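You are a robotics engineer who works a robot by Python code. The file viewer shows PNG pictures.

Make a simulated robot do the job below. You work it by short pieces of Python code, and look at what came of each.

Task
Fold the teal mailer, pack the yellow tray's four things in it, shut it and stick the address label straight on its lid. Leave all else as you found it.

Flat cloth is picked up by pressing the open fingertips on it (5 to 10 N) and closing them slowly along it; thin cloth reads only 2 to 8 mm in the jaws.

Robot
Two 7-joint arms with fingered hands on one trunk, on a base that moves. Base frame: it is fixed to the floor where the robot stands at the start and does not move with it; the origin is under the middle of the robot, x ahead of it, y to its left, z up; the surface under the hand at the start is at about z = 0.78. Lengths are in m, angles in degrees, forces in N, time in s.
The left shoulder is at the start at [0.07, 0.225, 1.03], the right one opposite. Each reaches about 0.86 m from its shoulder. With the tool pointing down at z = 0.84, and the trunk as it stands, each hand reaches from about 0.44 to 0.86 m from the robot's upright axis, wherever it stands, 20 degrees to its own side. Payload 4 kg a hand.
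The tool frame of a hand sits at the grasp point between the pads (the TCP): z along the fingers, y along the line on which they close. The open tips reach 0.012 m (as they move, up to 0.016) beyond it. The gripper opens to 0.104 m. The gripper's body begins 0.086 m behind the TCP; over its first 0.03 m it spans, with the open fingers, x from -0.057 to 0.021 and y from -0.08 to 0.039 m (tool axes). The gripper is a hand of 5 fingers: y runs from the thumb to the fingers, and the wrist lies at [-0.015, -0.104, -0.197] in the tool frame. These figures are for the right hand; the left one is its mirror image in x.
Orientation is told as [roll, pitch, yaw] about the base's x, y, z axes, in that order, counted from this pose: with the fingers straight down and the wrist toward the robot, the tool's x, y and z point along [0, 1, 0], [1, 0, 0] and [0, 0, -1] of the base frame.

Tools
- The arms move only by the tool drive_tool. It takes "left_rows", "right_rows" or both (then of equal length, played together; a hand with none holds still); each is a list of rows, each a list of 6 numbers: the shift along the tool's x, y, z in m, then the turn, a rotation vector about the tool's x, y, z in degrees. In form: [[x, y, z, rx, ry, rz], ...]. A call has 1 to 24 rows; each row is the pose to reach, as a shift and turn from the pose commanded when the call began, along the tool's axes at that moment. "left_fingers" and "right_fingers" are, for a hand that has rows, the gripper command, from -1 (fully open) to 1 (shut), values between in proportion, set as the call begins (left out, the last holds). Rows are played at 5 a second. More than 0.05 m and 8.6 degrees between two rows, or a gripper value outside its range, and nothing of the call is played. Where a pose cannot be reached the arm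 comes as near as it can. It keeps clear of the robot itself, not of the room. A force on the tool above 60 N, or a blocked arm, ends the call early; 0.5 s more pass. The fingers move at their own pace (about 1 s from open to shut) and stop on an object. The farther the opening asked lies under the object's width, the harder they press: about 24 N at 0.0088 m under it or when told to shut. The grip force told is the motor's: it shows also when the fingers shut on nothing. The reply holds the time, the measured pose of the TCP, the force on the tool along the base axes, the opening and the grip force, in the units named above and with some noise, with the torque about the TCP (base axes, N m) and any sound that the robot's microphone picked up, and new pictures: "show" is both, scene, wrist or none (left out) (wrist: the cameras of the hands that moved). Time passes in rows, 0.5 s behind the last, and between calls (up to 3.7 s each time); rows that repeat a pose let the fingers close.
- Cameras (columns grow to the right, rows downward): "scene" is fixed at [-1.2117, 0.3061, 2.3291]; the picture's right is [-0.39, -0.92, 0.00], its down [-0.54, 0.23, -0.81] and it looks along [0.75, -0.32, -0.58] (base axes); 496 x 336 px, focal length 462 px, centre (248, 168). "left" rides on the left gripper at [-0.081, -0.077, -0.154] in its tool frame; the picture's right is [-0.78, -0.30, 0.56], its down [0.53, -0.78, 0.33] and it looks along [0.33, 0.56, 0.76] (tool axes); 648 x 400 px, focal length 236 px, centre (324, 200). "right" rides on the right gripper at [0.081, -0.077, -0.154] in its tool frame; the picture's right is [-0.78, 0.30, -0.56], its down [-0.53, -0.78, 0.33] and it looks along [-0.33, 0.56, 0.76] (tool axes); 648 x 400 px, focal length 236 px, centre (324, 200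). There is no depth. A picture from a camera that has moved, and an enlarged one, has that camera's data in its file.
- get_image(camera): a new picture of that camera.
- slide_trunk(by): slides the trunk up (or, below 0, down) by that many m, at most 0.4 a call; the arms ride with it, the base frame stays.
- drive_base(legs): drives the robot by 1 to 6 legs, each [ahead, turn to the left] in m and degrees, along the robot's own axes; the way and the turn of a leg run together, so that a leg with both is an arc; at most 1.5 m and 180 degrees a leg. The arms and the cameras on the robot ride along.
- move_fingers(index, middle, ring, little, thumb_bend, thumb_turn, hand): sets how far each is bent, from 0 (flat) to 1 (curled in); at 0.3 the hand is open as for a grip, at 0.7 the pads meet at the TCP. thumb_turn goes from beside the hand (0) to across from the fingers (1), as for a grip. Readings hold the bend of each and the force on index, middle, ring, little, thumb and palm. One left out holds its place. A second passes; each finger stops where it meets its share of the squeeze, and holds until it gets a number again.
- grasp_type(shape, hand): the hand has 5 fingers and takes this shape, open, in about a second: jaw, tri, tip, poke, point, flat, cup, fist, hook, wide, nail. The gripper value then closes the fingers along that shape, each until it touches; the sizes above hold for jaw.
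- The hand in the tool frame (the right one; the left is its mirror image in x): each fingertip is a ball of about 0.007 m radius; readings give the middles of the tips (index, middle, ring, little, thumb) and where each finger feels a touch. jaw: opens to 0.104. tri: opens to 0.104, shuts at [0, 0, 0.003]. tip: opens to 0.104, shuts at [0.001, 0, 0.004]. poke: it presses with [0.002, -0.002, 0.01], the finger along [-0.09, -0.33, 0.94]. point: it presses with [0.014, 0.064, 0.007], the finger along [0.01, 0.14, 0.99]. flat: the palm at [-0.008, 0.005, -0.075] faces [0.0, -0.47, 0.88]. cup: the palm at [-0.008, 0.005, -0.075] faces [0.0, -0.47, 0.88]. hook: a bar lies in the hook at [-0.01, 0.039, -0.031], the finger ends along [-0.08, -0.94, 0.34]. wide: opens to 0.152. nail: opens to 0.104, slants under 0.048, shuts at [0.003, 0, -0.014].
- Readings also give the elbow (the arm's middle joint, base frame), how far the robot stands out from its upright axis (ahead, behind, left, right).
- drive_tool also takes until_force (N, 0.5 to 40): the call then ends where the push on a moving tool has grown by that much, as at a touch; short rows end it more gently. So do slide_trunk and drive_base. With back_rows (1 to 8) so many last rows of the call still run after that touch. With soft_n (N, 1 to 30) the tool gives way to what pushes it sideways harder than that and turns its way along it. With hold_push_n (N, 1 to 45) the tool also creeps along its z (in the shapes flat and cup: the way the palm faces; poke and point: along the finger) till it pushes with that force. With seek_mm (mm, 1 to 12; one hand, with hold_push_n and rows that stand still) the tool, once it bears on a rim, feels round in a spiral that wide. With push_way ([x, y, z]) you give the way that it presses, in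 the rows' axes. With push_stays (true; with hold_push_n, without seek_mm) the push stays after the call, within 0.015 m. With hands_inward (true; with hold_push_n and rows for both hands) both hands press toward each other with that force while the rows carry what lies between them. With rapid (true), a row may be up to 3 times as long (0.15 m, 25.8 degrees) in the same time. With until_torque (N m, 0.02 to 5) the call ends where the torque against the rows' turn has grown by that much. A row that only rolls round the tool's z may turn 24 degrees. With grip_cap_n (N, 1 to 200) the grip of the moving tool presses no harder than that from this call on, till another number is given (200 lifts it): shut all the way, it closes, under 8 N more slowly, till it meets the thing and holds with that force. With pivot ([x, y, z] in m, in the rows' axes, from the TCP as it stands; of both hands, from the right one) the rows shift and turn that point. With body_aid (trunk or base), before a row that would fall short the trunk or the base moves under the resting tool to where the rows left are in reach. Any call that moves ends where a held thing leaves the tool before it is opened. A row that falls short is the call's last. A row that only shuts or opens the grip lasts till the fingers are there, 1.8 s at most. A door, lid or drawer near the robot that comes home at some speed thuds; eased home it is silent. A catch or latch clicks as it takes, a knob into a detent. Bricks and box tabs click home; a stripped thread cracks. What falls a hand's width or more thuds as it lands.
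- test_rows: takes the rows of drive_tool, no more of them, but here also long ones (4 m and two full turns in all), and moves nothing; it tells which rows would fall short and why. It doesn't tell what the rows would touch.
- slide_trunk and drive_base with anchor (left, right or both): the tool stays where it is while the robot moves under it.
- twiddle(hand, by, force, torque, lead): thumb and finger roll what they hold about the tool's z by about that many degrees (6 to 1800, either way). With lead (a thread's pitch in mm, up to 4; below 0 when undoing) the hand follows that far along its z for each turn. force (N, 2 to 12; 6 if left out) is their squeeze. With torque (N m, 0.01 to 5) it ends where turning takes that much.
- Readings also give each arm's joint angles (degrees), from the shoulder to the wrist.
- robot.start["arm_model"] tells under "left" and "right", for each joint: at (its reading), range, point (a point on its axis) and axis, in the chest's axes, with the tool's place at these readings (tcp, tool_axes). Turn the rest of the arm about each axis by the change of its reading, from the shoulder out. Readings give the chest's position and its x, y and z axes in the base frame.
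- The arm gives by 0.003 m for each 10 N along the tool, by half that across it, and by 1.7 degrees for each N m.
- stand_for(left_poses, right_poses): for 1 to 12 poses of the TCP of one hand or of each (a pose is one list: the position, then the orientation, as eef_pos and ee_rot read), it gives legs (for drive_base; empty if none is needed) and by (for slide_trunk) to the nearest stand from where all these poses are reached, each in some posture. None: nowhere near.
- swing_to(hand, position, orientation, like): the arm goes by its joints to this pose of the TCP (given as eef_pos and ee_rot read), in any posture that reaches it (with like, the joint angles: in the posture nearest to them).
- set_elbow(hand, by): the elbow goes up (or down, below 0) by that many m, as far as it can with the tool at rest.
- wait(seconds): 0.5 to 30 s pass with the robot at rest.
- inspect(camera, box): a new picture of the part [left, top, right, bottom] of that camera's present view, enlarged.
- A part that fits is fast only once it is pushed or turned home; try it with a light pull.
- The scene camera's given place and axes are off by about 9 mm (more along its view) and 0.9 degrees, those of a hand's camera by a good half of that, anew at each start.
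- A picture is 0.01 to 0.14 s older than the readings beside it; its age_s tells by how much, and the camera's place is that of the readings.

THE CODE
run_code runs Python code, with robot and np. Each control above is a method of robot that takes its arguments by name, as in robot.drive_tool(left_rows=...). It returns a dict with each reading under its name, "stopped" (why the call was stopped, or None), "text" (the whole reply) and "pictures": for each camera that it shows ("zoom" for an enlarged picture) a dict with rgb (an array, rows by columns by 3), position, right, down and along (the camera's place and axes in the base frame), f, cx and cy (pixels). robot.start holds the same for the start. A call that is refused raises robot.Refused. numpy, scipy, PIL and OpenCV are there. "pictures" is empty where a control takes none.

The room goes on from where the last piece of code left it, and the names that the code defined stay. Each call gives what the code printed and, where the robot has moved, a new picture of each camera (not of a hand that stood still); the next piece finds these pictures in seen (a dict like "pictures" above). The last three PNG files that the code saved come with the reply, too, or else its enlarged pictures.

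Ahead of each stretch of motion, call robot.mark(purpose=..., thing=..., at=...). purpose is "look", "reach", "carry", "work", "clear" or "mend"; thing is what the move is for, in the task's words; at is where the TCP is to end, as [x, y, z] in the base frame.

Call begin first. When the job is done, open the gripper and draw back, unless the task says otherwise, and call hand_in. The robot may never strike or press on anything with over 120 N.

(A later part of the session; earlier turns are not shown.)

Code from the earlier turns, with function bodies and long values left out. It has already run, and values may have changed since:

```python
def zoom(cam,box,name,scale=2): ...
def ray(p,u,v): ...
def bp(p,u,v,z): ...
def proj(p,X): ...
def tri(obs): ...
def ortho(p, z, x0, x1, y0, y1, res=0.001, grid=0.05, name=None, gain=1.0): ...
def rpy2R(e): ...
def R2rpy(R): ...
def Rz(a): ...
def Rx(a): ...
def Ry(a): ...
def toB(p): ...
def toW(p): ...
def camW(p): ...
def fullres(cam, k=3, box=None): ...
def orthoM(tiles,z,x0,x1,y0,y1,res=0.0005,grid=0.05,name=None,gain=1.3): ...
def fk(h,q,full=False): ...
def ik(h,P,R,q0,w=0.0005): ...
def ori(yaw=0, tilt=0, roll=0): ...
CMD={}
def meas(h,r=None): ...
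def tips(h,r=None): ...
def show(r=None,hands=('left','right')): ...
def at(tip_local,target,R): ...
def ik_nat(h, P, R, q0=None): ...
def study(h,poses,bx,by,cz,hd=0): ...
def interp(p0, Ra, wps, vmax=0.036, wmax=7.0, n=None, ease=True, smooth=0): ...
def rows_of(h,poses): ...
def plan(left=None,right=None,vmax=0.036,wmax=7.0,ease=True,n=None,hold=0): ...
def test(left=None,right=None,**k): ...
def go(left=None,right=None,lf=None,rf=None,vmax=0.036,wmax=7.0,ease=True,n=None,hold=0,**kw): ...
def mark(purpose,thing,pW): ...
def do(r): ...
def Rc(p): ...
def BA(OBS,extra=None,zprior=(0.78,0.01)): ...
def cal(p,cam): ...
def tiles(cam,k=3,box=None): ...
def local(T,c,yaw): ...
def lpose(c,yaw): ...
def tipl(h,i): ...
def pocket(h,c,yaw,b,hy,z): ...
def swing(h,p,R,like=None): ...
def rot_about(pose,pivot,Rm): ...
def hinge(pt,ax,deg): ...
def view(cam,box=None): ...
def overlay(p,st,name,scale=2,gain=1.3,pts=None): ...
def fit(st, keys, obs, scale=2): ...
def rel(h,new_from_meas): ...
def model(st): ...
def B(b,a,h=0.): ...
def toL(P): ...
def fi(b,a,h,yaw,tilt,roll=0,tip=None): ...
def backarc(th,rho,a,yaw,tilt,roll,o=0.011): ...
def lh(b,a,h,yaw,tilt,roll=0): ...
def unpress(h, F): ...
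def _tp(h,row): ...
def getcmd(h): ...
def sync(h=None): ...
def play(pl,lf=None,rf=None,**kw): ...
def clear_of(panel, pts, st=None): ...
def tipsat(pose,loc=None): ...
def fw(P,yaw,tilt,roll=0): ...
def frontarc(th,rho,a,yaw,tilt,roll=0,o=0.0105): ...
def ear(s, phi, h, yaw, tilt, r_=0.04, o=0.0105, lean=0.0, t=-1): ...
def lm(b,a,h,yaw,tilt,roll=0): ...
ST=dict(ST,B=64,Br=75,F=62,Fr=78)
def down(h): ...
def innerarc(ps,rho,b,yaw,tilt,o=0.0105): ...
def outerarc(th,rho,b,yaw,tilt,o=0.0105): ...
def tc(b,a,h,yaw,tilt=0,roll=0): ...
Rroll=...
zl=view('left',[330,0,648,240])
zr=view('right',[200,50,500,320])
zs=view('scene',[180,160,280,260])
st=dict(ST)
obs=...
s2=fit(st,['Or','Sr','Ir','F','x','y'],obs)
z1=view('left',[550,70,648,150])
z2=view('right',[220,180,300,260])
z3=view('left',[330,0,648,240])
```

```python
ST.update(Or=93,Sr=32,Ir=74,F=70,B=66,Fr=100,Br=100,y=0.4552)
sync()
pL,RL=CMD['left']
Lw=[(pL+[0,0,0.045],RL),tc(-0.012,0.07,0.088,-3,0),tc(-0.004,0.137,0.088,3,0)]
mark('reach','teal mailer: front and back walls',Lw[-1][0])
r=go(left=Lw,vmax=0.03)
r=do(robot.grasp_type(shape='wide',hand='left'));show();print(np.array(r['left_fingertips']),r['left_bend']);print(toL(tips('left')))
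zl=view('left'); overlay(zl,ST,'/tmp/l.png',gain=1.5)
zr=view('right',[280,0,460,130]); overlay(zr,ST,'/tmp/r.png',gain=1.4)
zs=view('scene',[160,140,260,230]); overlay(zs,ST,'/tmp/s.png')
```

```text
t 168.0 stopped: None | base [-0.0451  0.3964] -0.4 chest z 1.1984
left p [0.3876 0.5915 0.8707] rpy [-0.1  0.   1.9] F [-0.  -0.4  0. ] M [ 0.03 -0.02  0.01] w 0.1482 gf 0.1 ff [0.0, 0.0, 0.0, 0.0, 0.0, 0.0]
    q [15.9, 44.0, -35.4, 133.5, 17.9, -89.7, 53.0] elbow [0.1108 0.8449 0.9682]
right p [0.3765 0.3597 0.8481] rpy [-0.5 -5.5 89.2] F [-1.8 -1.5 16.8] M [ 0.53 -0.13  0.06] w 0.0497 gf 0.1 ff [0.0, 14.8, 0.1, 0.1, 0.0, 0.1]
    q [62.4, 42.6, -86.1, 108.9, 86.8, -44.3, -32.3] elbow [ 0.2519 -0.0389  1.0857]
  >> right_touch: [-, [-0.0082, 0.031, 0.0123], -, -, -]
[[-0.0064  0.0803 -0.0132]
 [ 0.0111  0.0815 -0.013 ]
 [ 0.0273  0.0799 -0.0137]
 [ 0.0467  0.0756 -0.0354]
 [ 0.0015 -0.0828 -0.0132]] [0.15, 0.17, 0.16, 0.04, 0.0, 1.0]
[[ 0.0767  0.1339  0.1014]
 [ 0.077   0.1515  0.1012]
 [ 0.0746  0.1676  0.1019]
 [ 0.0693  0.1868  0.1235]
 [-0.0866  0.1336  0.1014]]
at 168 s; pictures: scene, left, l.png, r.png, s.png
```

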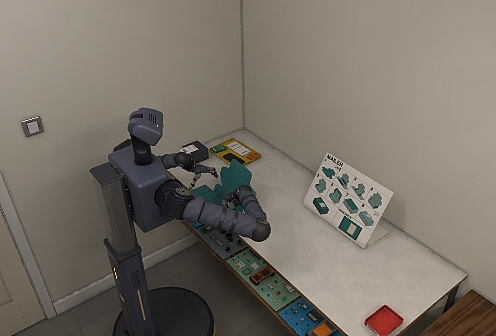

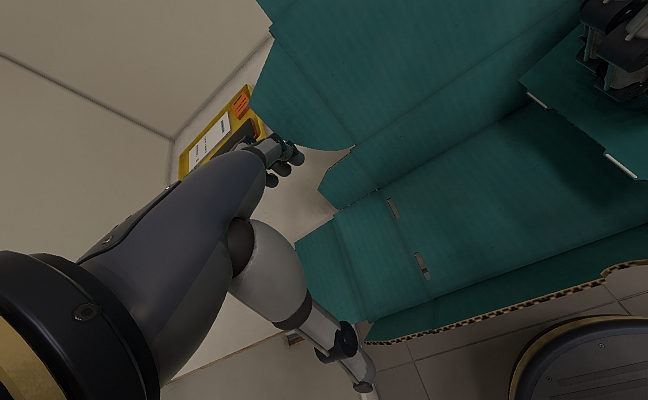

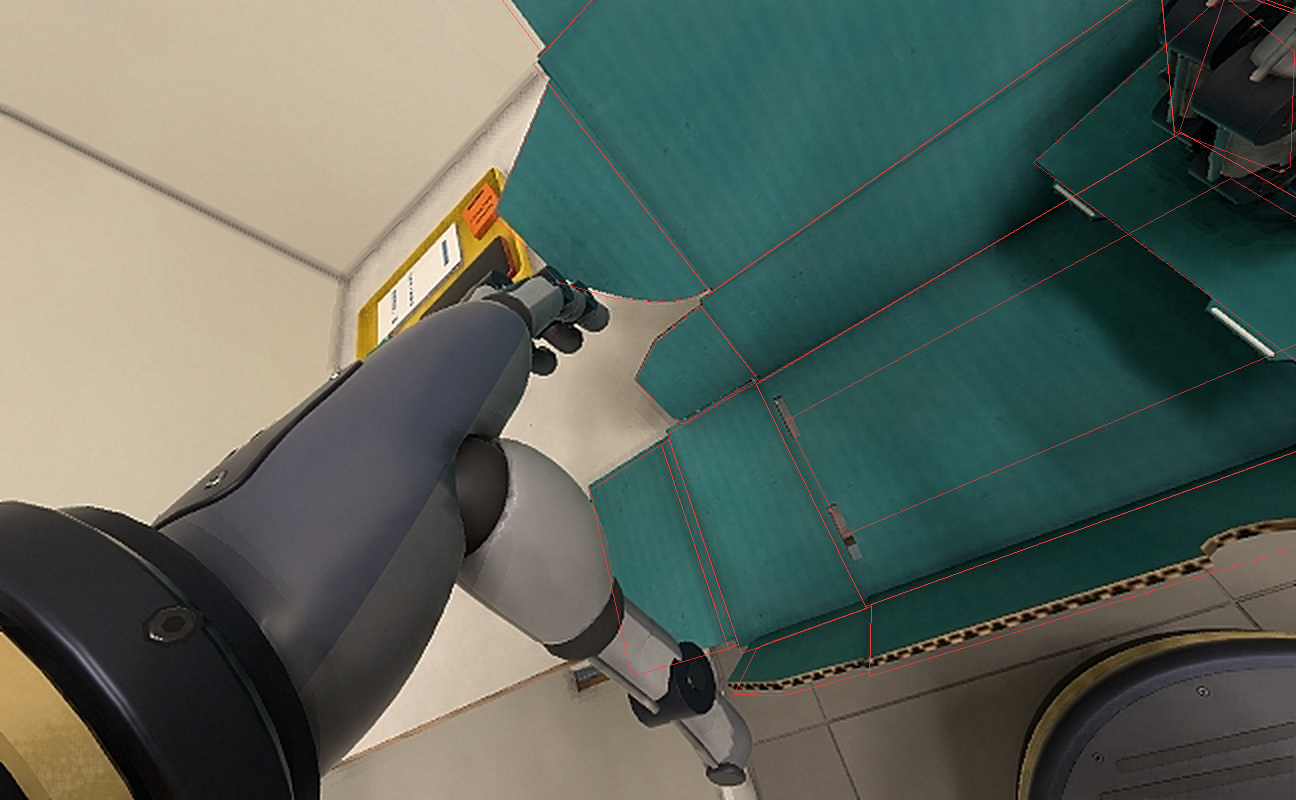

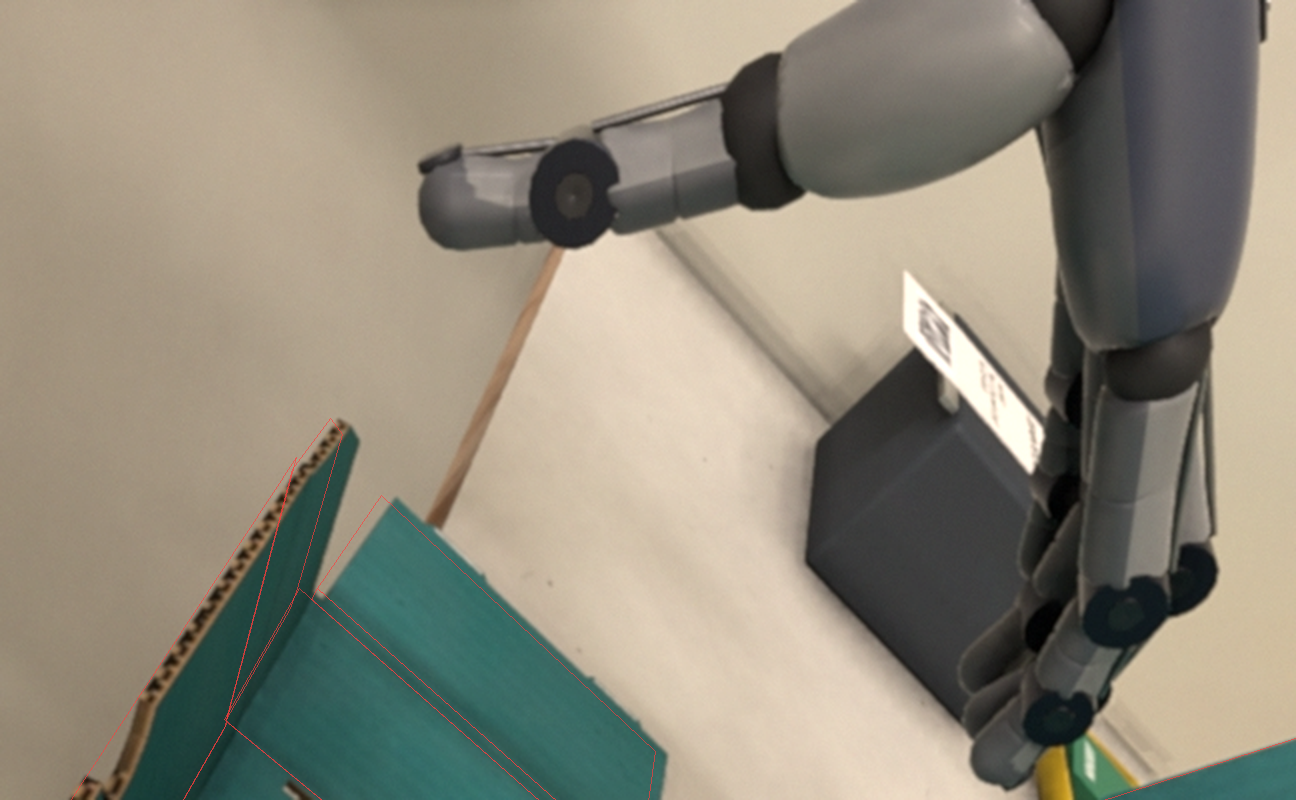

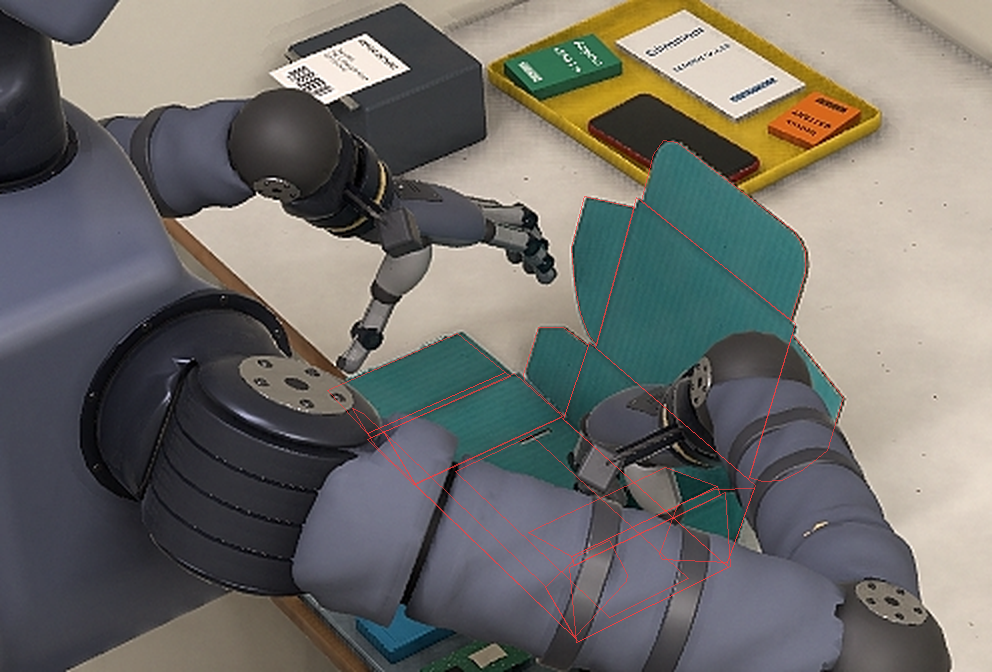

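```python
def bpa(p,u,v,a):
    o,d=ray(p,u/2,v/2);o=toL(o);d=Rz(ST['yaw']).T@d
    return o+d*(a-o[1])/d[1]
pL,RL=meas('left')
for n_,u,v,a in [('th tip',455,210,0.1336),('th IP',573,195,0.124),('th MCP',765,130,0.130),('i MCP',1160,362,0.128),('i PIP',1125,615,0.123),('i DIP',1058,717,0.125),('i tip',1002,760,0.134)]:
    q=bpa(zr,u,v,a);print(n_,q,RL.T@(B(*q)-pL))
s2=fit(ST,['F','B'],[(zl,'Fl',2,775,688),(zl,'Fl',3,732,686),(zl,'F',2,872,664),(zl,'Bl',3,637,380),(zr,'Fl',3,343,425)])
print(toL(model(s2)[0]['Fl']),toL(model(s2)[0]['Bl']),toL(model(s2)[0]['Wl']))
```

```text
th tip [-0.0861  0.1336  0.0989] [ 0.0015 -0.0822 -0.0107]
th IP [-0.0716  0.124   0.1179] [-0.0088 -0.0683 -0.0297]
th MCP [-0.0529  0.13    0.1447] [-0.0038 -0.0494 -0.0565]
i MCP [0.0247 0.128  0.1679] [-0.0098  0.0281 -0.0797]
i PIP [0.0588 0.123  0.1401] [-0.0165  0.0619 -0.0519]
i DIP [0.07   0.125  0.1187] [-0.015   0.0732 -0.0305]
i tip [0.0756 0.134  0.1021] [-0.0063  0.0792 -0.0139]
{'x': 0.3891, 'y': 0.4552, 'tilt': 0, 'B': 63.8, 'L': 4.3, 'yaw': -1.0, 'roll': 0, 'Or': 93, 'Br': 100, 'Wr': -10.1, 'F': 71.7, 'Fr': 100, 'Sr': 32, 'Ir': 74} res [ 5.5  2.  -0.1  4.6 -5.8  5.9 -1.7 -0.1  4.7 12.1]
[[-0.0628  0.1005  0.0013]
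 [-0.0812  0.1005  0.0568]
 [-0.0804  0.132   0.0544]
 [-0.0761  0.1565  0.0416]
 [-0.0639  0.1565  0.0046]
 [-0.0628  0.153   0.0013]] [[0.0631 0.1005 0.0011]
 [0.0889 0.1005 0.0536]
 [0.0878 0.132  0.0514]
 [0.0819 0.1565 0.0393]
 [0.0646 0.1565 0.0043]
 [0.0631 0.153  0.0011]] [[0.0906 0.0925 0.0573]
 [0.132  0.0925 0.1603]
 [0.1249 0.1465 0.1426]
 [0.1096 0.1465 0.1046]
 [0.1014 0.133  0.0842]
 [0.0951 0.118  0.0684]
 [0.0917 0.104  0.0601]]
at 168 s; pictures: none, as the robot has not moved
```

```python
ST.update(F=71.5,B=64.5)
Lw=[tc(-0.014,0.148,0.062,-1,-1.5),tc(-0.008,0.139,0.043,-3,-2.5),tc(-0.007,0.137,0.034,-3,-2.5)]
test(left=Lw,vmax=0.014)
r=do(robot.move_fingers(index=0.55,middle=0.0,ring=0.16,little=0.1,thumb_bend=0.0,thumb_turn=1.0,hand='left'))
print(np.array(r['left_fingertips']),r['left_bend'])
r=go(left=Lw,vmax=0.014);show();print(np.array(r['left_fingertips']),r['left_bend']);print(toL(tips('left')))
zl=view('left',[200,100,500,400]); overlay(zl,ST,'/tmp/l.png',gain=1.6)
zr=view('right',[280,20,460,150]); overlay(zr,ST,'/tmp/r.png',gain=1.4)
zs=view('scene',[170,150,250,220]); overlay(zs,ST,'/tmp/s.png')
```

```text
6 rows: every row is in reach
left fingertips at the last pose, as now bent (base frame): [[0.679, -0.305, 0.827], [0.696, -0.303, 0.826], [0.712, -0.298, 0.827], [0.729, -0.291, 0.848], [0.656, -0.144, 0.833]]
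[[-0.0076  0.0453  0.0027]
 [ 0.0111  0.0904 -0.009 ]
 [ 0.0302  0.0788 -0.0083]
 [ 0.05    0.0707 -0.0298]
 [-0.0025 -0.0772 -0.0055]] [0.41, 0.12, 0.16, 0.09, 0.03, 0.94]
t 171.0 stopped: None | base [-0.0451  0.3964] -0.4 chest z 1.1985
left p [0.3838 0.5932 0.8194] rpy [-0.3  2.7 -4.2] F [-1.9  2.1  4.9] M [-0.    0.31 -0.13] w 0.091 gf 2.9 ff [0.0, 0.0, 0.0, 0.1, 4.8, 0.0]
    q [11.9, 45.5, -37.2, 127.1, 19.1, -78.4, 47.7] elbow [0.0922 0.8464 0.9685]
right p [0.3775 0.3591 0.8484] rpy [-0.6 -5.3 89.2] F [-0.9 -0.9 15.7] M [ 0.47 -0.12  0.01] w 0.0503 gf 0.1 ff [0.1, 14.4, 0.0, 0.1, 0.0, 0.1]
    q [62.4, 42.5, -86.1, 108.8, 86.7, -44.2, -32.2] elbow [ 0.2561 -0.0406  1.0842]
  >> left_touch: [-, -, -, -, [-0.0042, -0.0679, -0.0142]]
  >> right_touch: [-, [-0.0083, 0.0306, 0.0118], -, -, -]
  >> left joints allow a turn about the tool's z of: [230.0, -50.0]
[[-0.0056  0.0265  0.0043]
 [ 0.0112  0.106  -0.0186]
 [ 0.0302  0.0788 -0.0083]
 [ 0.05    0.0707 -0.0298]
 [-0.0012 -0.0792 -0.0083]] [0.55, 0.0, 0.16, 0.09, 0.0, 0.94]
[[ 0.0182  0.1308  0.0314]
 [ 0.0995  0.1432  0.0504]
 [ 0.0729  0.1637  0.0413]
 [ 0.0669  0.184   0.0631]
 [-0.0864  0.1411  0.0489]]
at 171 s; pictures: scene, left, l.png, r.png, s.png
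```

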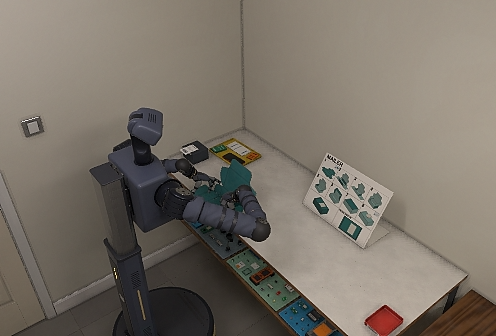

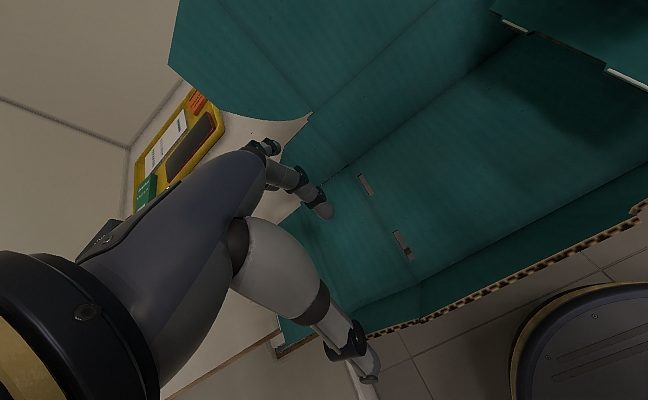

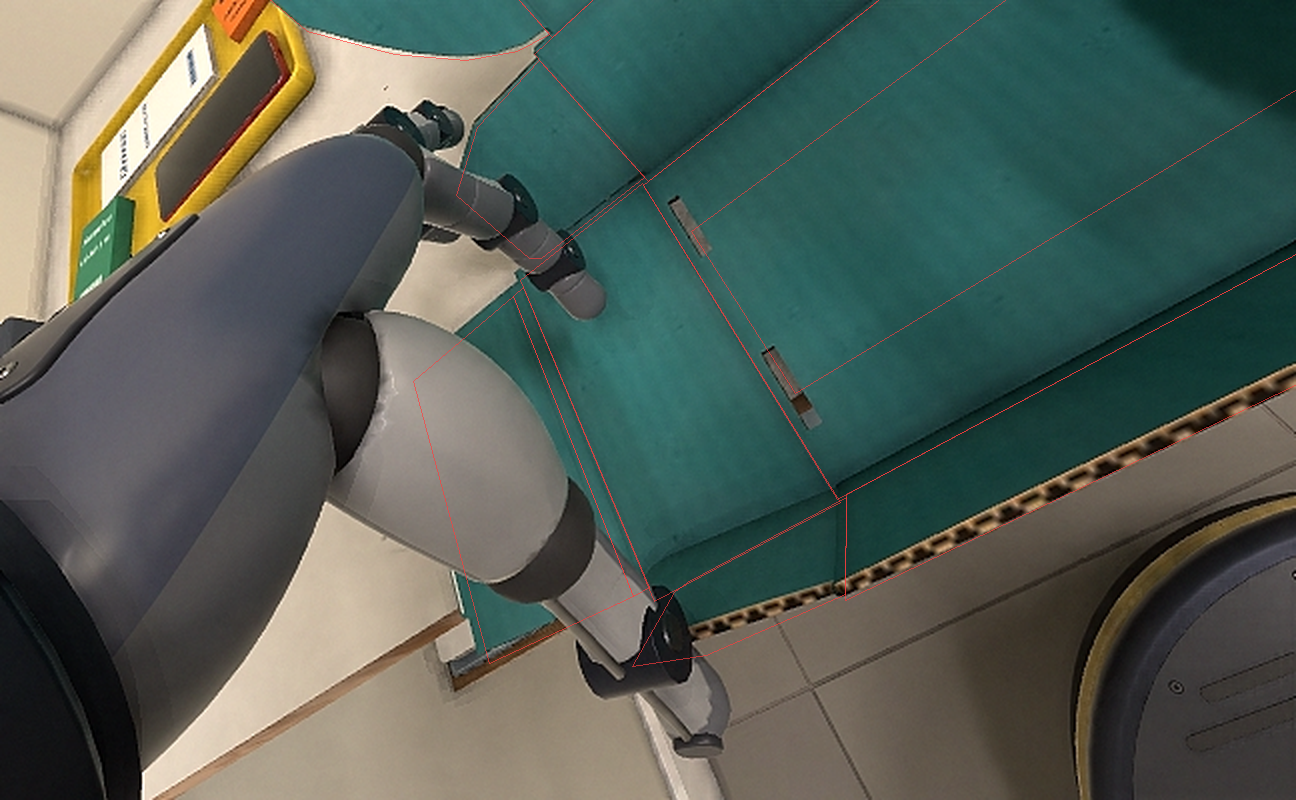

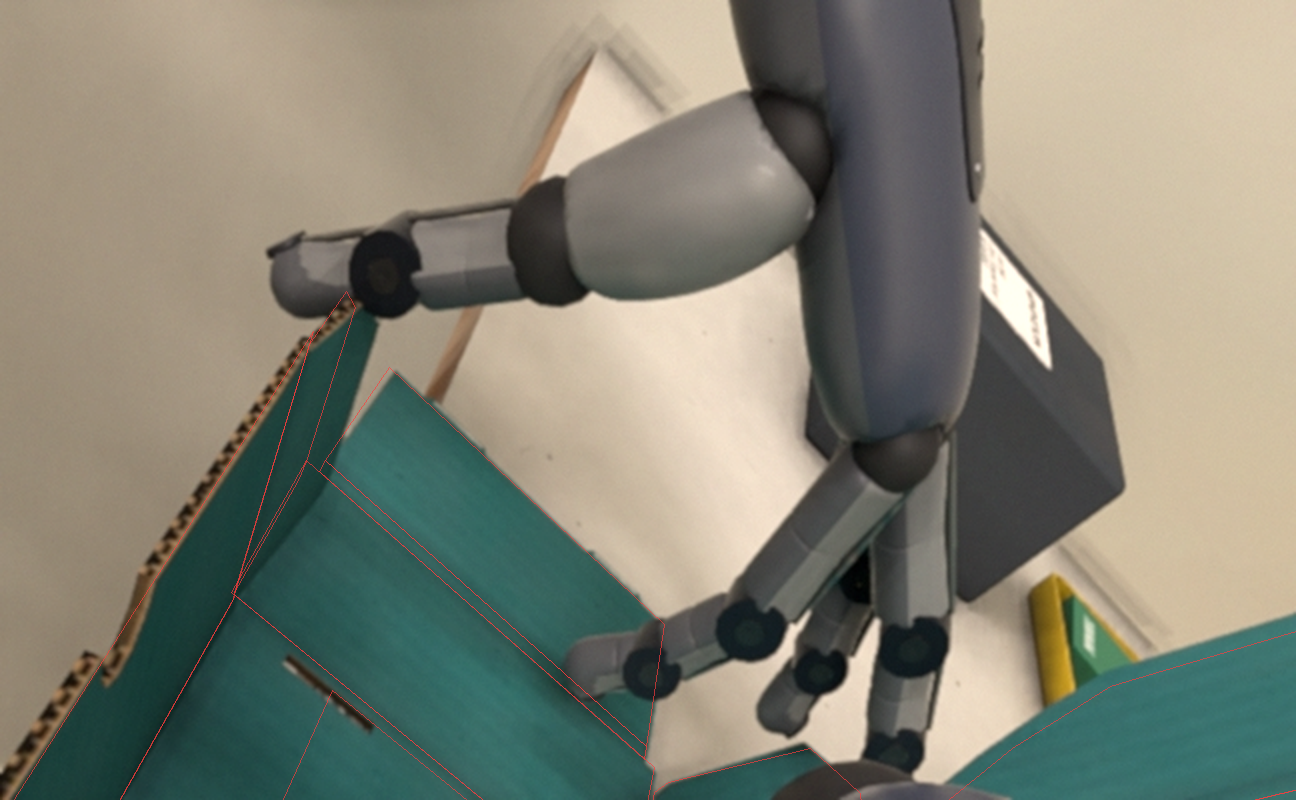

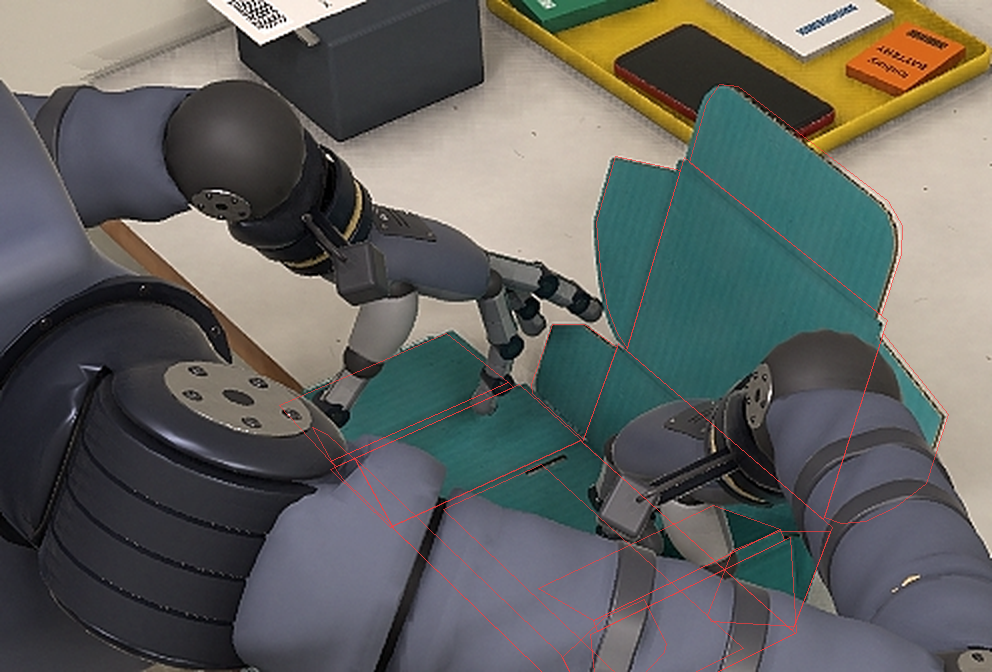

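```python
mark('work','teal mailer: draw front and back walls upright',CMD['left'][0])
r=do(robot.move_fingers(middle=0.07,hand='left'))
r=go(left=[tc(-0.009,0.137,0.0355,-3,-2.5)],right=[tc(-0.012,-0.092,0.067,90,12),tc(-0.012,-0.087,0.069,90,24)],n=4,ease=False);show();print(toL(tips('left')),toL(tips('right')))
st=dict(ST);st.update(Or=88,Sr=40,Ir=45,Fr=90,Br=90)
zl=view('left',[200,0,648,400]); overlay(zl,st,'/tmp/l.png',gain=1.8)
zr=view('right',[200,50,500,320]); overlay(zr,st,'/tmp/r.png',gain=1.6)
zs=view('scene',[170,150,270,240]); overlay(zs,st,'/tmp/s.png')
```

```text
t 174.1 stopped: stopped in row 4 (left hand): the held thing left the tool; the commanded pose is now the measured one | base [-0.0451  0.3964] -0.4 chest z 1.2002
left p [0.3839 0.5927 0.8175] rpy [ 0.2  2.6 -3.9] F [ 0.9 -0.   0.5] M [-0.04 -0.02  0.01] w 0.0909 gf 0.0 ff [0.0, 0.2, 0.1, 0.1, 0.3, 0.0]
    q [11.6, 45.4, -37.3, 127.7, 18.2, -79.0, 48.2] elbow [0.0943 0.8443 0.9691]
right p [0.3778 0.3682 0.8511] rpy [  0.  -23.7  89. ] F [-0.4 -2.  -0.1] M [-0.03 -0.01  0.04] w 0.0502 gf 0.1 ff [0.0, 0.2, 0.0, 0.0, 0.9, 0.0]
    q [50.0, 46.6, -77.0, 105.2, 110.6, -35.6, -61.6] elbow [ 0.2111 -0.0559  1.0484]
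  >> right_touch: [-, -, -, -, [0.0001, -0.0267, 0.0061]]
  >> left joints allow a turn about the tool's z of: [240.0, -50.0]
  >> right joints allow a turn about the tool's z of: [10.0, -160.0]
  >> stopped in row 4 (left hand): the held thing left the tool; the commanded pose is now the measured one
[[ 0.0184  0.1304  0.0295]
 [ 0.0908  0.1421  0.0426]
 [ 0.0729  0.1635  0.0398]
 [ 0.0668  0.1835  0.0617]
 [-0.0826  0.1493  0.0463]] [[-0.0155 -0.0557  0.0777]
 [ 0.0019 -0.0559  0.0783]
 [ 0.019  -0.0565  0.0813]
 [ 0.0325 -0.0608  0.0933]
 [-0.0094 -0.1156  0.051 ]]
at 174 s; pictures: scene, right, l.png, r.png, s.png
```

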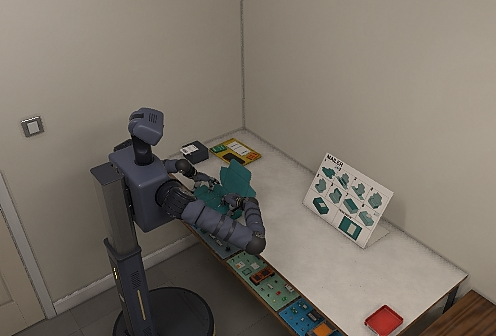

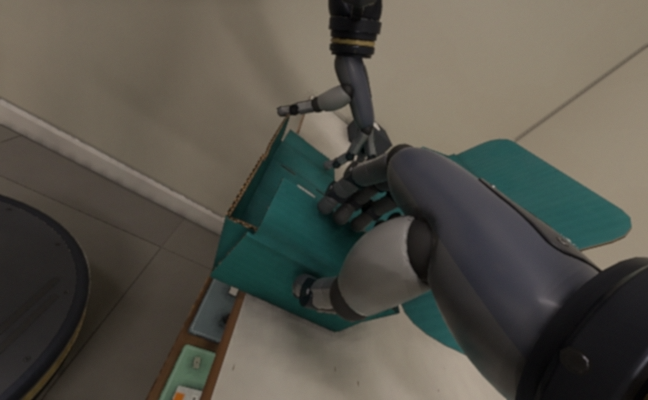

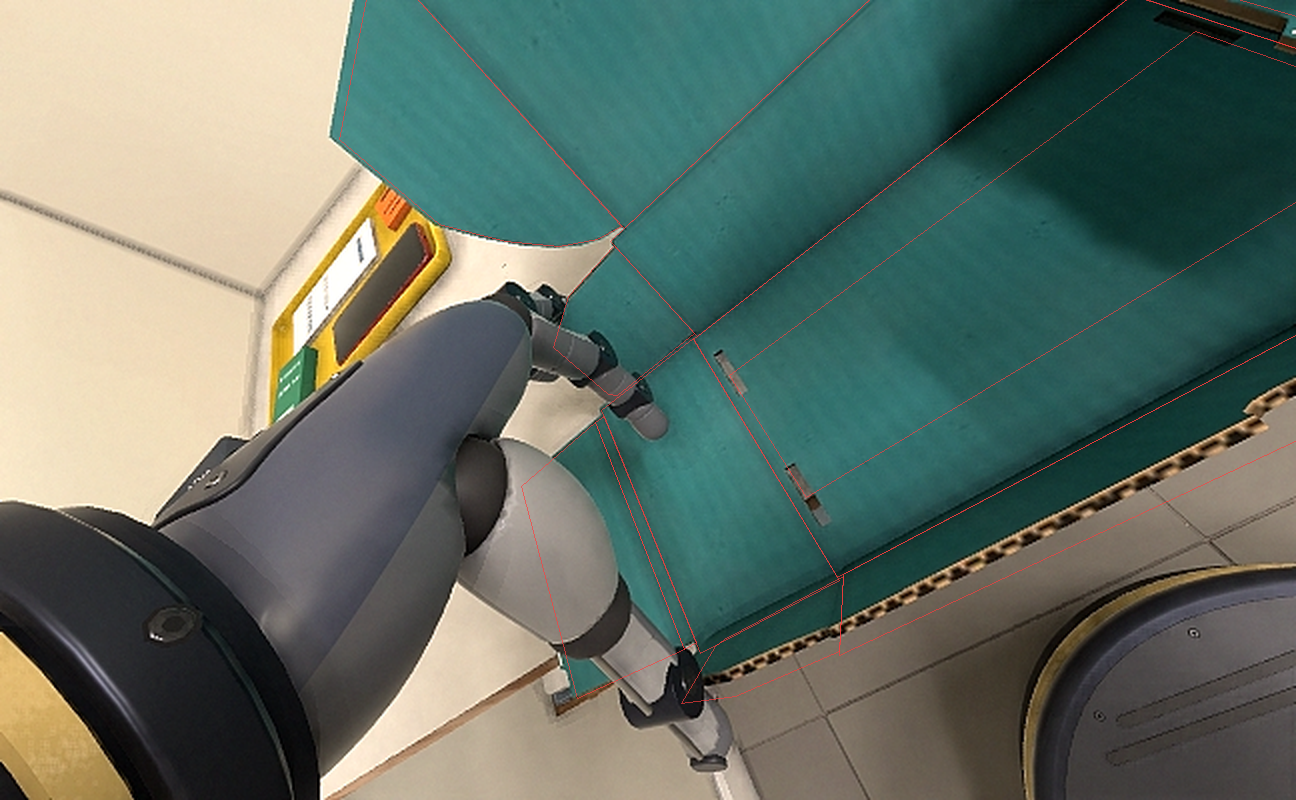

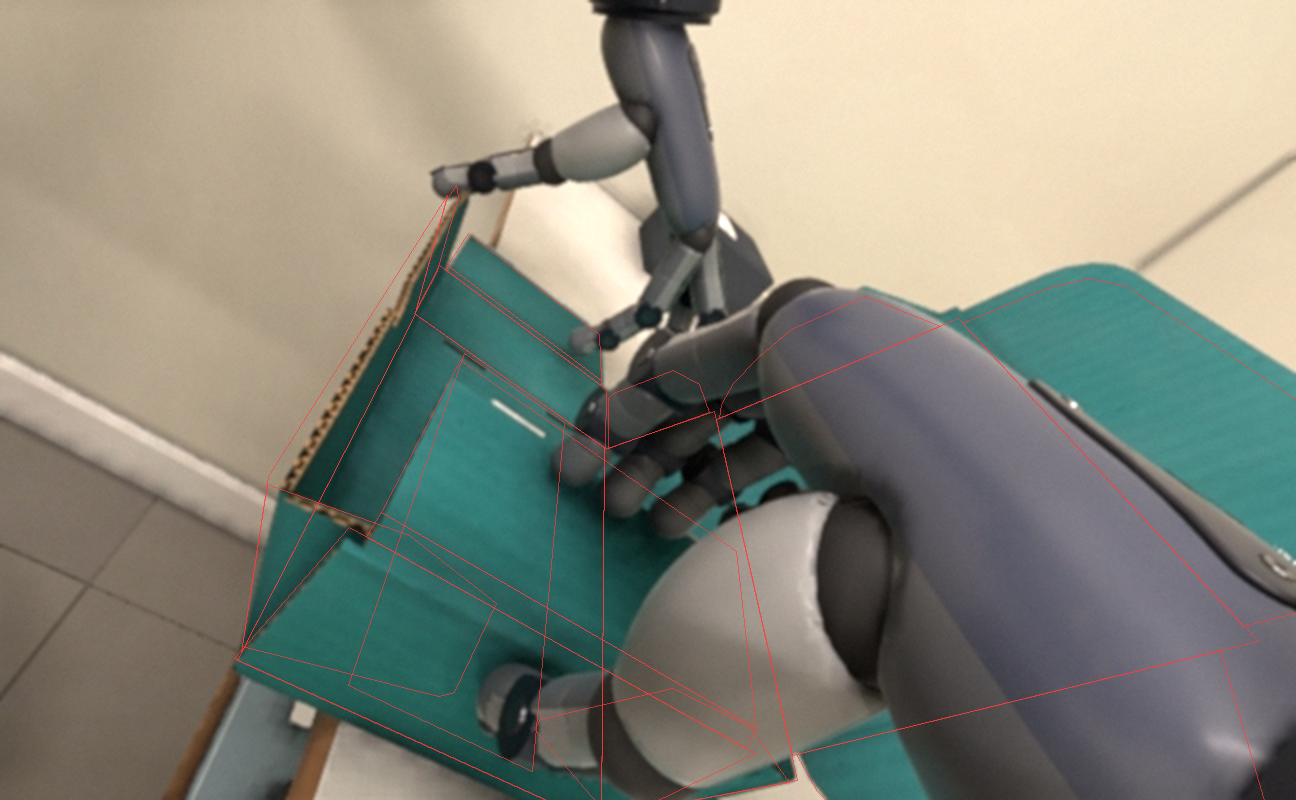

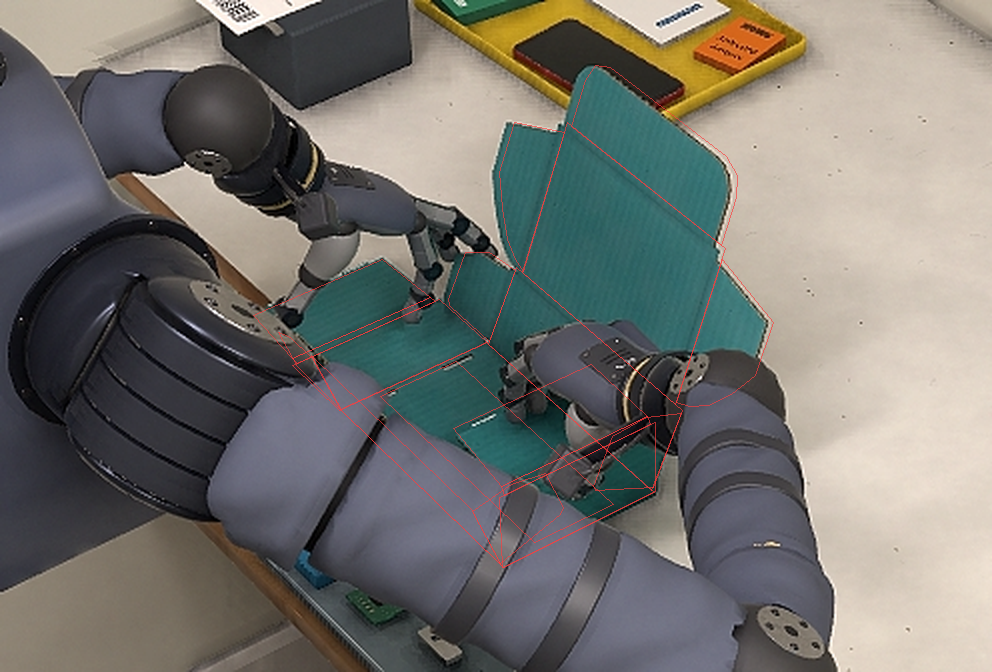

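```python
r=do(robot.move_fingers(middle=0.2,thumb_bend=0.24,hand='left'));show();print(toL(tips('left')),r['left_bend'])
st=dict(ST);st.update(Or=88,Sr=40,Ir=45,Fr=90,Br=90,F=86,B=86)
zl=view('left',[200,0,648,400]); overlay(zl,st,'/tmp/l.png',gain=1.8)
zr=view('right',[200,50,500,320]); overlay(zr,st,'/tmp/r.png',gain=1.6)
zs=view('scene',[170,150,270,240]); overlay(zs,st,'/tmp/s.png')
```

```text
t 175.3 stopped: None | base [-0.0451  0.3964] -0.4 chest z 1.2002
left p [0.384  0.5927 0.818 ] rpy [ 0.1  2.4 -3.9] F [-0.1  1.1  1. ] M [ 0.01 -0.   -0.01] w 0.0645 gf 0.8 ff [0.1, 1.5, 0.0, 0.0, 1.3, 0.1]
    q [11.6, 45.5, -37.3, 127.7, 18.2, -79.0, 48.2] elbow [0.09   0.8435 0.9672]
right p [0.3773 0.3682 0.8509] rpy [  0.  -23.7  89. ] F [-0.4 -0.3 -0.8] M [ 0.02 -0.01 -0.01] w 0.0498 gf 0.1 ff [0.0, 0.2, 0.0, 0.0, 0.7, 0.0]
    q [49.9, 46.6, -76.9, 105.3, 110.6, -35.6, -61.7] elbow [ 0.2138 -0.0563  1.0486]
  >> left_mean force: [0.54, -0.02, 1.95]
  >> left_touch: [-, [0.0074, 0.0609, 0.0035], -, -, [0.0068, -0.045, -0.0117]]
  >> right_mean force: [-0.84, -0.06, 0.34]
  >> right_touch: [-, -, -, -, [0.0005, -0.0266, 0.0051]]
[[ 0.0185  0.1305  0.0301]
 [ 0.0596  0.1443  0.0289]
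 [ 0.073   0.1636  0.0405]
 [ 0.0669  0.1837  0.0624]
 [-0.0585  0.1518  0.0352]] [0.55, 0.25, 0.16, 0.09, 0.33, 1.0]
at 175 s; pictures: scene, left, l.png, r.png, s.png
```

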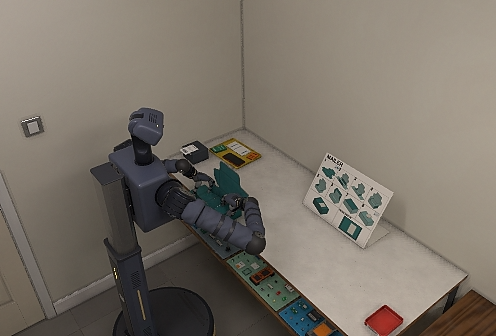

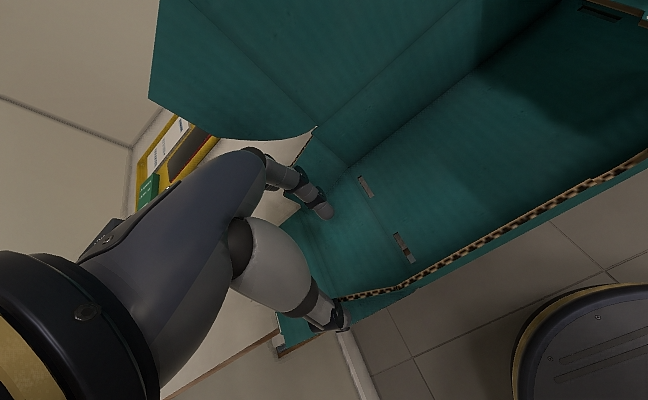

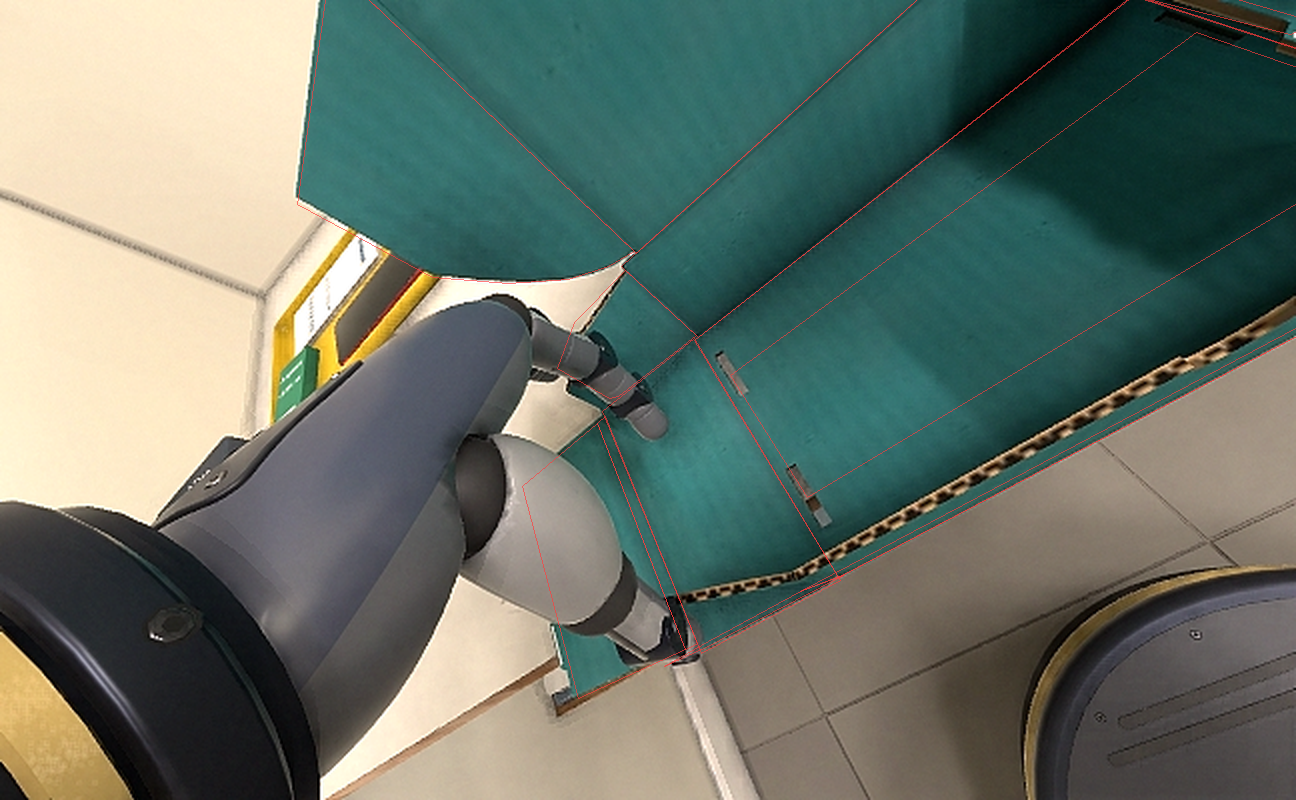

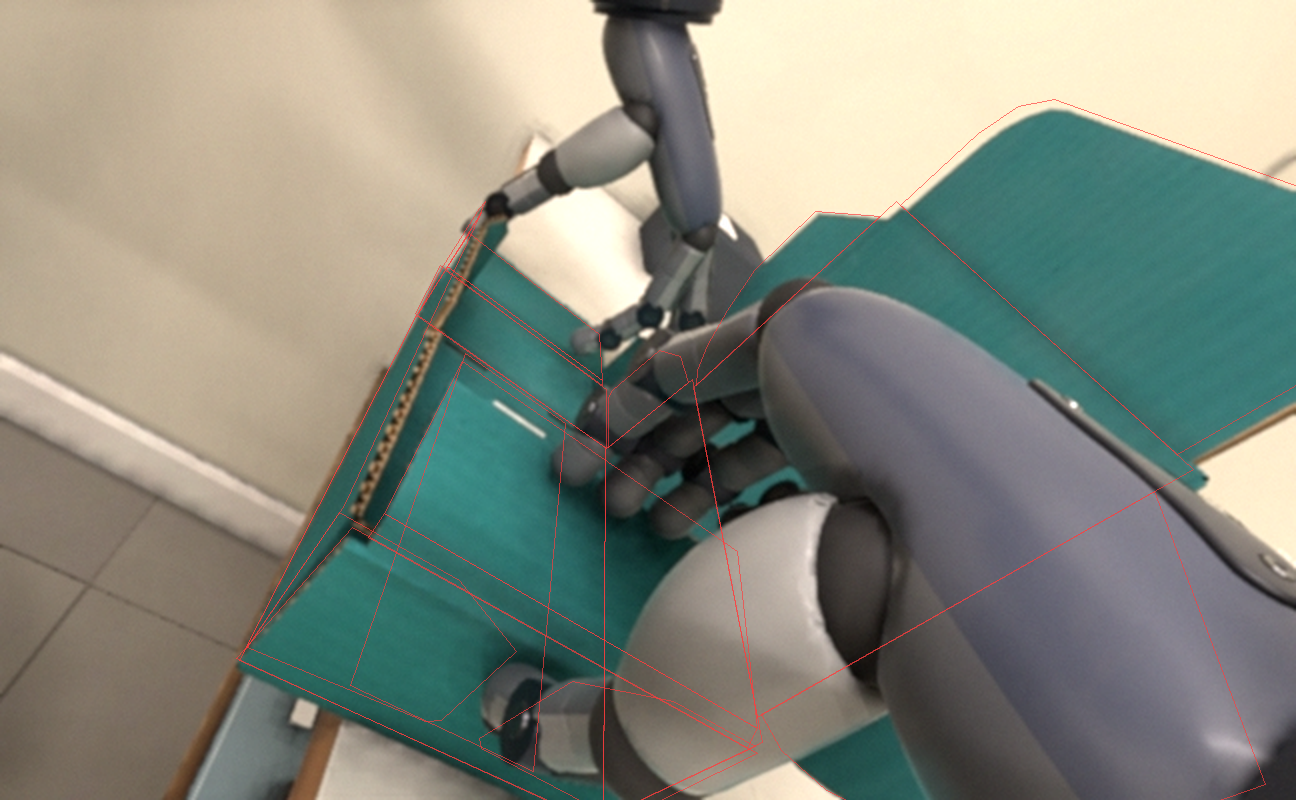

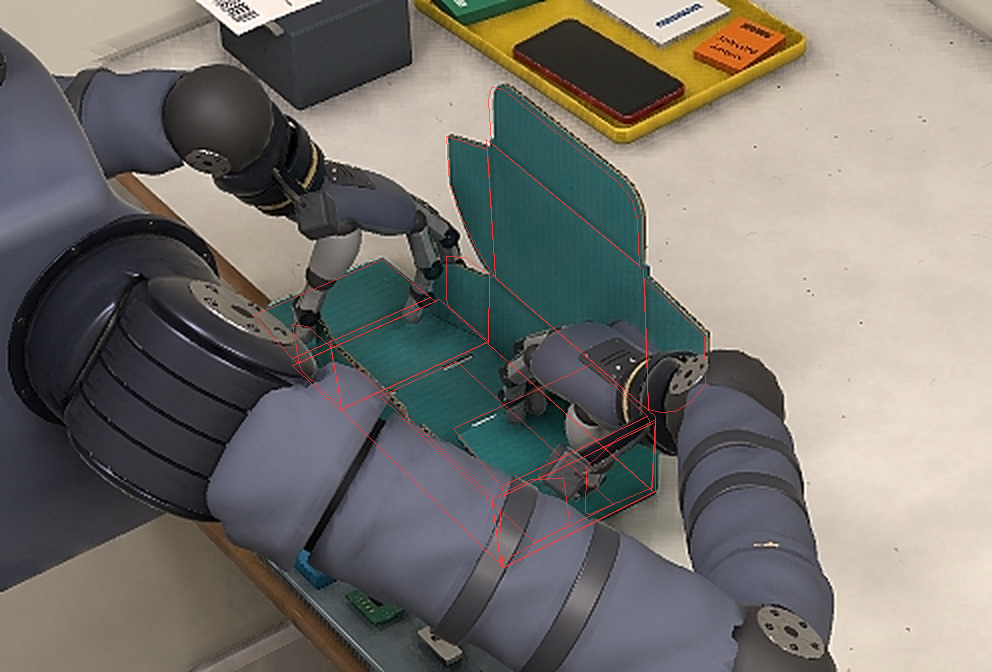

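```python
sync()
gw=lambda w:float(np.clip(1-2*w/0.104,-1,1))
mark('work','teal mailer: roll the right inner wall in',B(-0.012,-0.1,0.03))
pL,RL=CMD['left']
r=go(left=[(pL+[-0.0025,0,0],RL)],right=[tc(-0.012,-0.091,0.062,90,21),tc(-0.012,-0.091,0.046,90,14)],rf=gw(0.04),n=3,ease=False);show();print(toL(tips('left')),toL(tips('right')))
r=go(right=[tc(-0.012,-0.097,0.041,90,12),tc(-0.012,-0.0975,0.032,90,8)],rf=gw(0.024),n=2,ease=False);show();print(toL(tips('right')))
st=dict(ST);st.update(Or=82,Sr=70,Ir=88,Fr=90,Br=90,F=88,B=88)
zl=view('left',[450,0,648,130]); overlay(zl,st,'/tmp/l.png',gain=2.2)
zr=view('right',[200,50,500,320]); overlay(zr,st,'/tmp/r.png',gain=1.6)
zs=view('scene',[170,150,270,240]); overlay(zs,st,'/tmp/s.png')
```

```text
t 176.4 stopped: None | base [-0.0451  0.3964] -0.4 chest z 1.1996
left p [0.3809 0.5926 0.8182] rpy [ 0.1  2.6 -3.9] F [0.1 2.9 2.2] M [-0.03  0.05 -0.01] w 0.0645 gf 1.2 ff [0.1, 1.2, 0.1, 0.0, 2.1, 0.1]
    q [11.3, 45.7, -37.2, 128.0, 18.2, -79.0, 48.3] elbow [0.0923 0.8454 0.9661]
right p [0.3775 0.366  0.8288] rpy [ -0.  -14.3  89.1] F [-0.8  0.4  1.8] M [-0.    0.03 -0.01] w 0.0289 gf 2.9 ff [1.2, 0.0, 0.3, 0.0, 1.2, 0.0]
    q [55.9, 44.2, -84.0, 105.4, 97.2, -36.7, -47.3] elbow [ 0.2331 -0.0431  1.0643]
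  >> left_touch: [-, [0.0074, 0.0609, -0.0238], -, -, [0.0054, -0.0427, -0.0168]]
  >> right_touch: [[0.0056, 0.014, 0.0043], -, -, -, [0.0002, -0.01, 0.004]]
  >> left joints allow a turn about the tool's z of: [240.0, -50.0]
  >> right joints allow a turn about the tool's z of: [10.0, -170.0]
[[ 0.0154  0.1303  0.0302]
 [ 0.0559  0.1438  0.0289]
 [ 0.0699  0.1634  0.0405]
 [ 0.0638  0.1835  0.0623]
 [-0.06    0.1536  0.036 ]] [[-0.0163 -0.0699  0.0477]
 [ 0.0013 -0.067   0.0485]
 [ 0.0178 -0.0711  0.0519]
 [ 0.0335 -0.071   0.0637]
 [-0.0102 -0.1052  0.0398]]
t 177.6 stopped: None | base [-0.0451  0.3964] -0.4 chest z 1.1991
left p [0.381  0.5923 0.8174] rpy [ 0.1  2.6 -4. ] F [0.5 0.3 0. ] M [0.03 0.01 0.03] w 0.0642 gf 0.1 ff [0.1, 0.5, 0.0, 0.0, 0.7, 0.0]
    q [11.2, 45.7, -37.3, 128.1, 18.1, -79.0, 48.4] elbow [0.0923 0.8454 0.9661]
right p [0.3774 0.3589 0.8136] rpy [ 0.1 -8.1 89. ] F [0.6 0.4 1.2] M [ 0.02 -0.06  0.01] w 0.0212 gf 2.1 ff [0.6, 0.0, 0.9, 0.0, 0.6, 0.1]
    q [58.4, 42.5, -87.2, 105.0, 90.0, -39.5, -39.7] elbow [ 0.2435 -0.0366  1.0644]
  >> left_touch: [-, [0.007, 0.0636, -0.0212], -, -, [0.0057, -0.043, -0.0119]]
  >> right_touch: [[0.0064, 0.0104, 0.0046], -, [-0.0277, 0.012, 0.001], -, [-0.0001, -0.009, 0.0032]]
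  >> right joints allow a turn about the tool's z of: [130.0, -170.0]
[[-0.0155 -0.0788  0.0294]
 [ 0.0015 -0.078   0.0308]
 [ 0.0179 -0.0803  0.034 ]
 [ 0.0332 -0.0828  0.0448]
 [-0.0103 -0.1116  0.0262]]
at 179 s; pictures: scene, right, l.png, r.png, s.png
```

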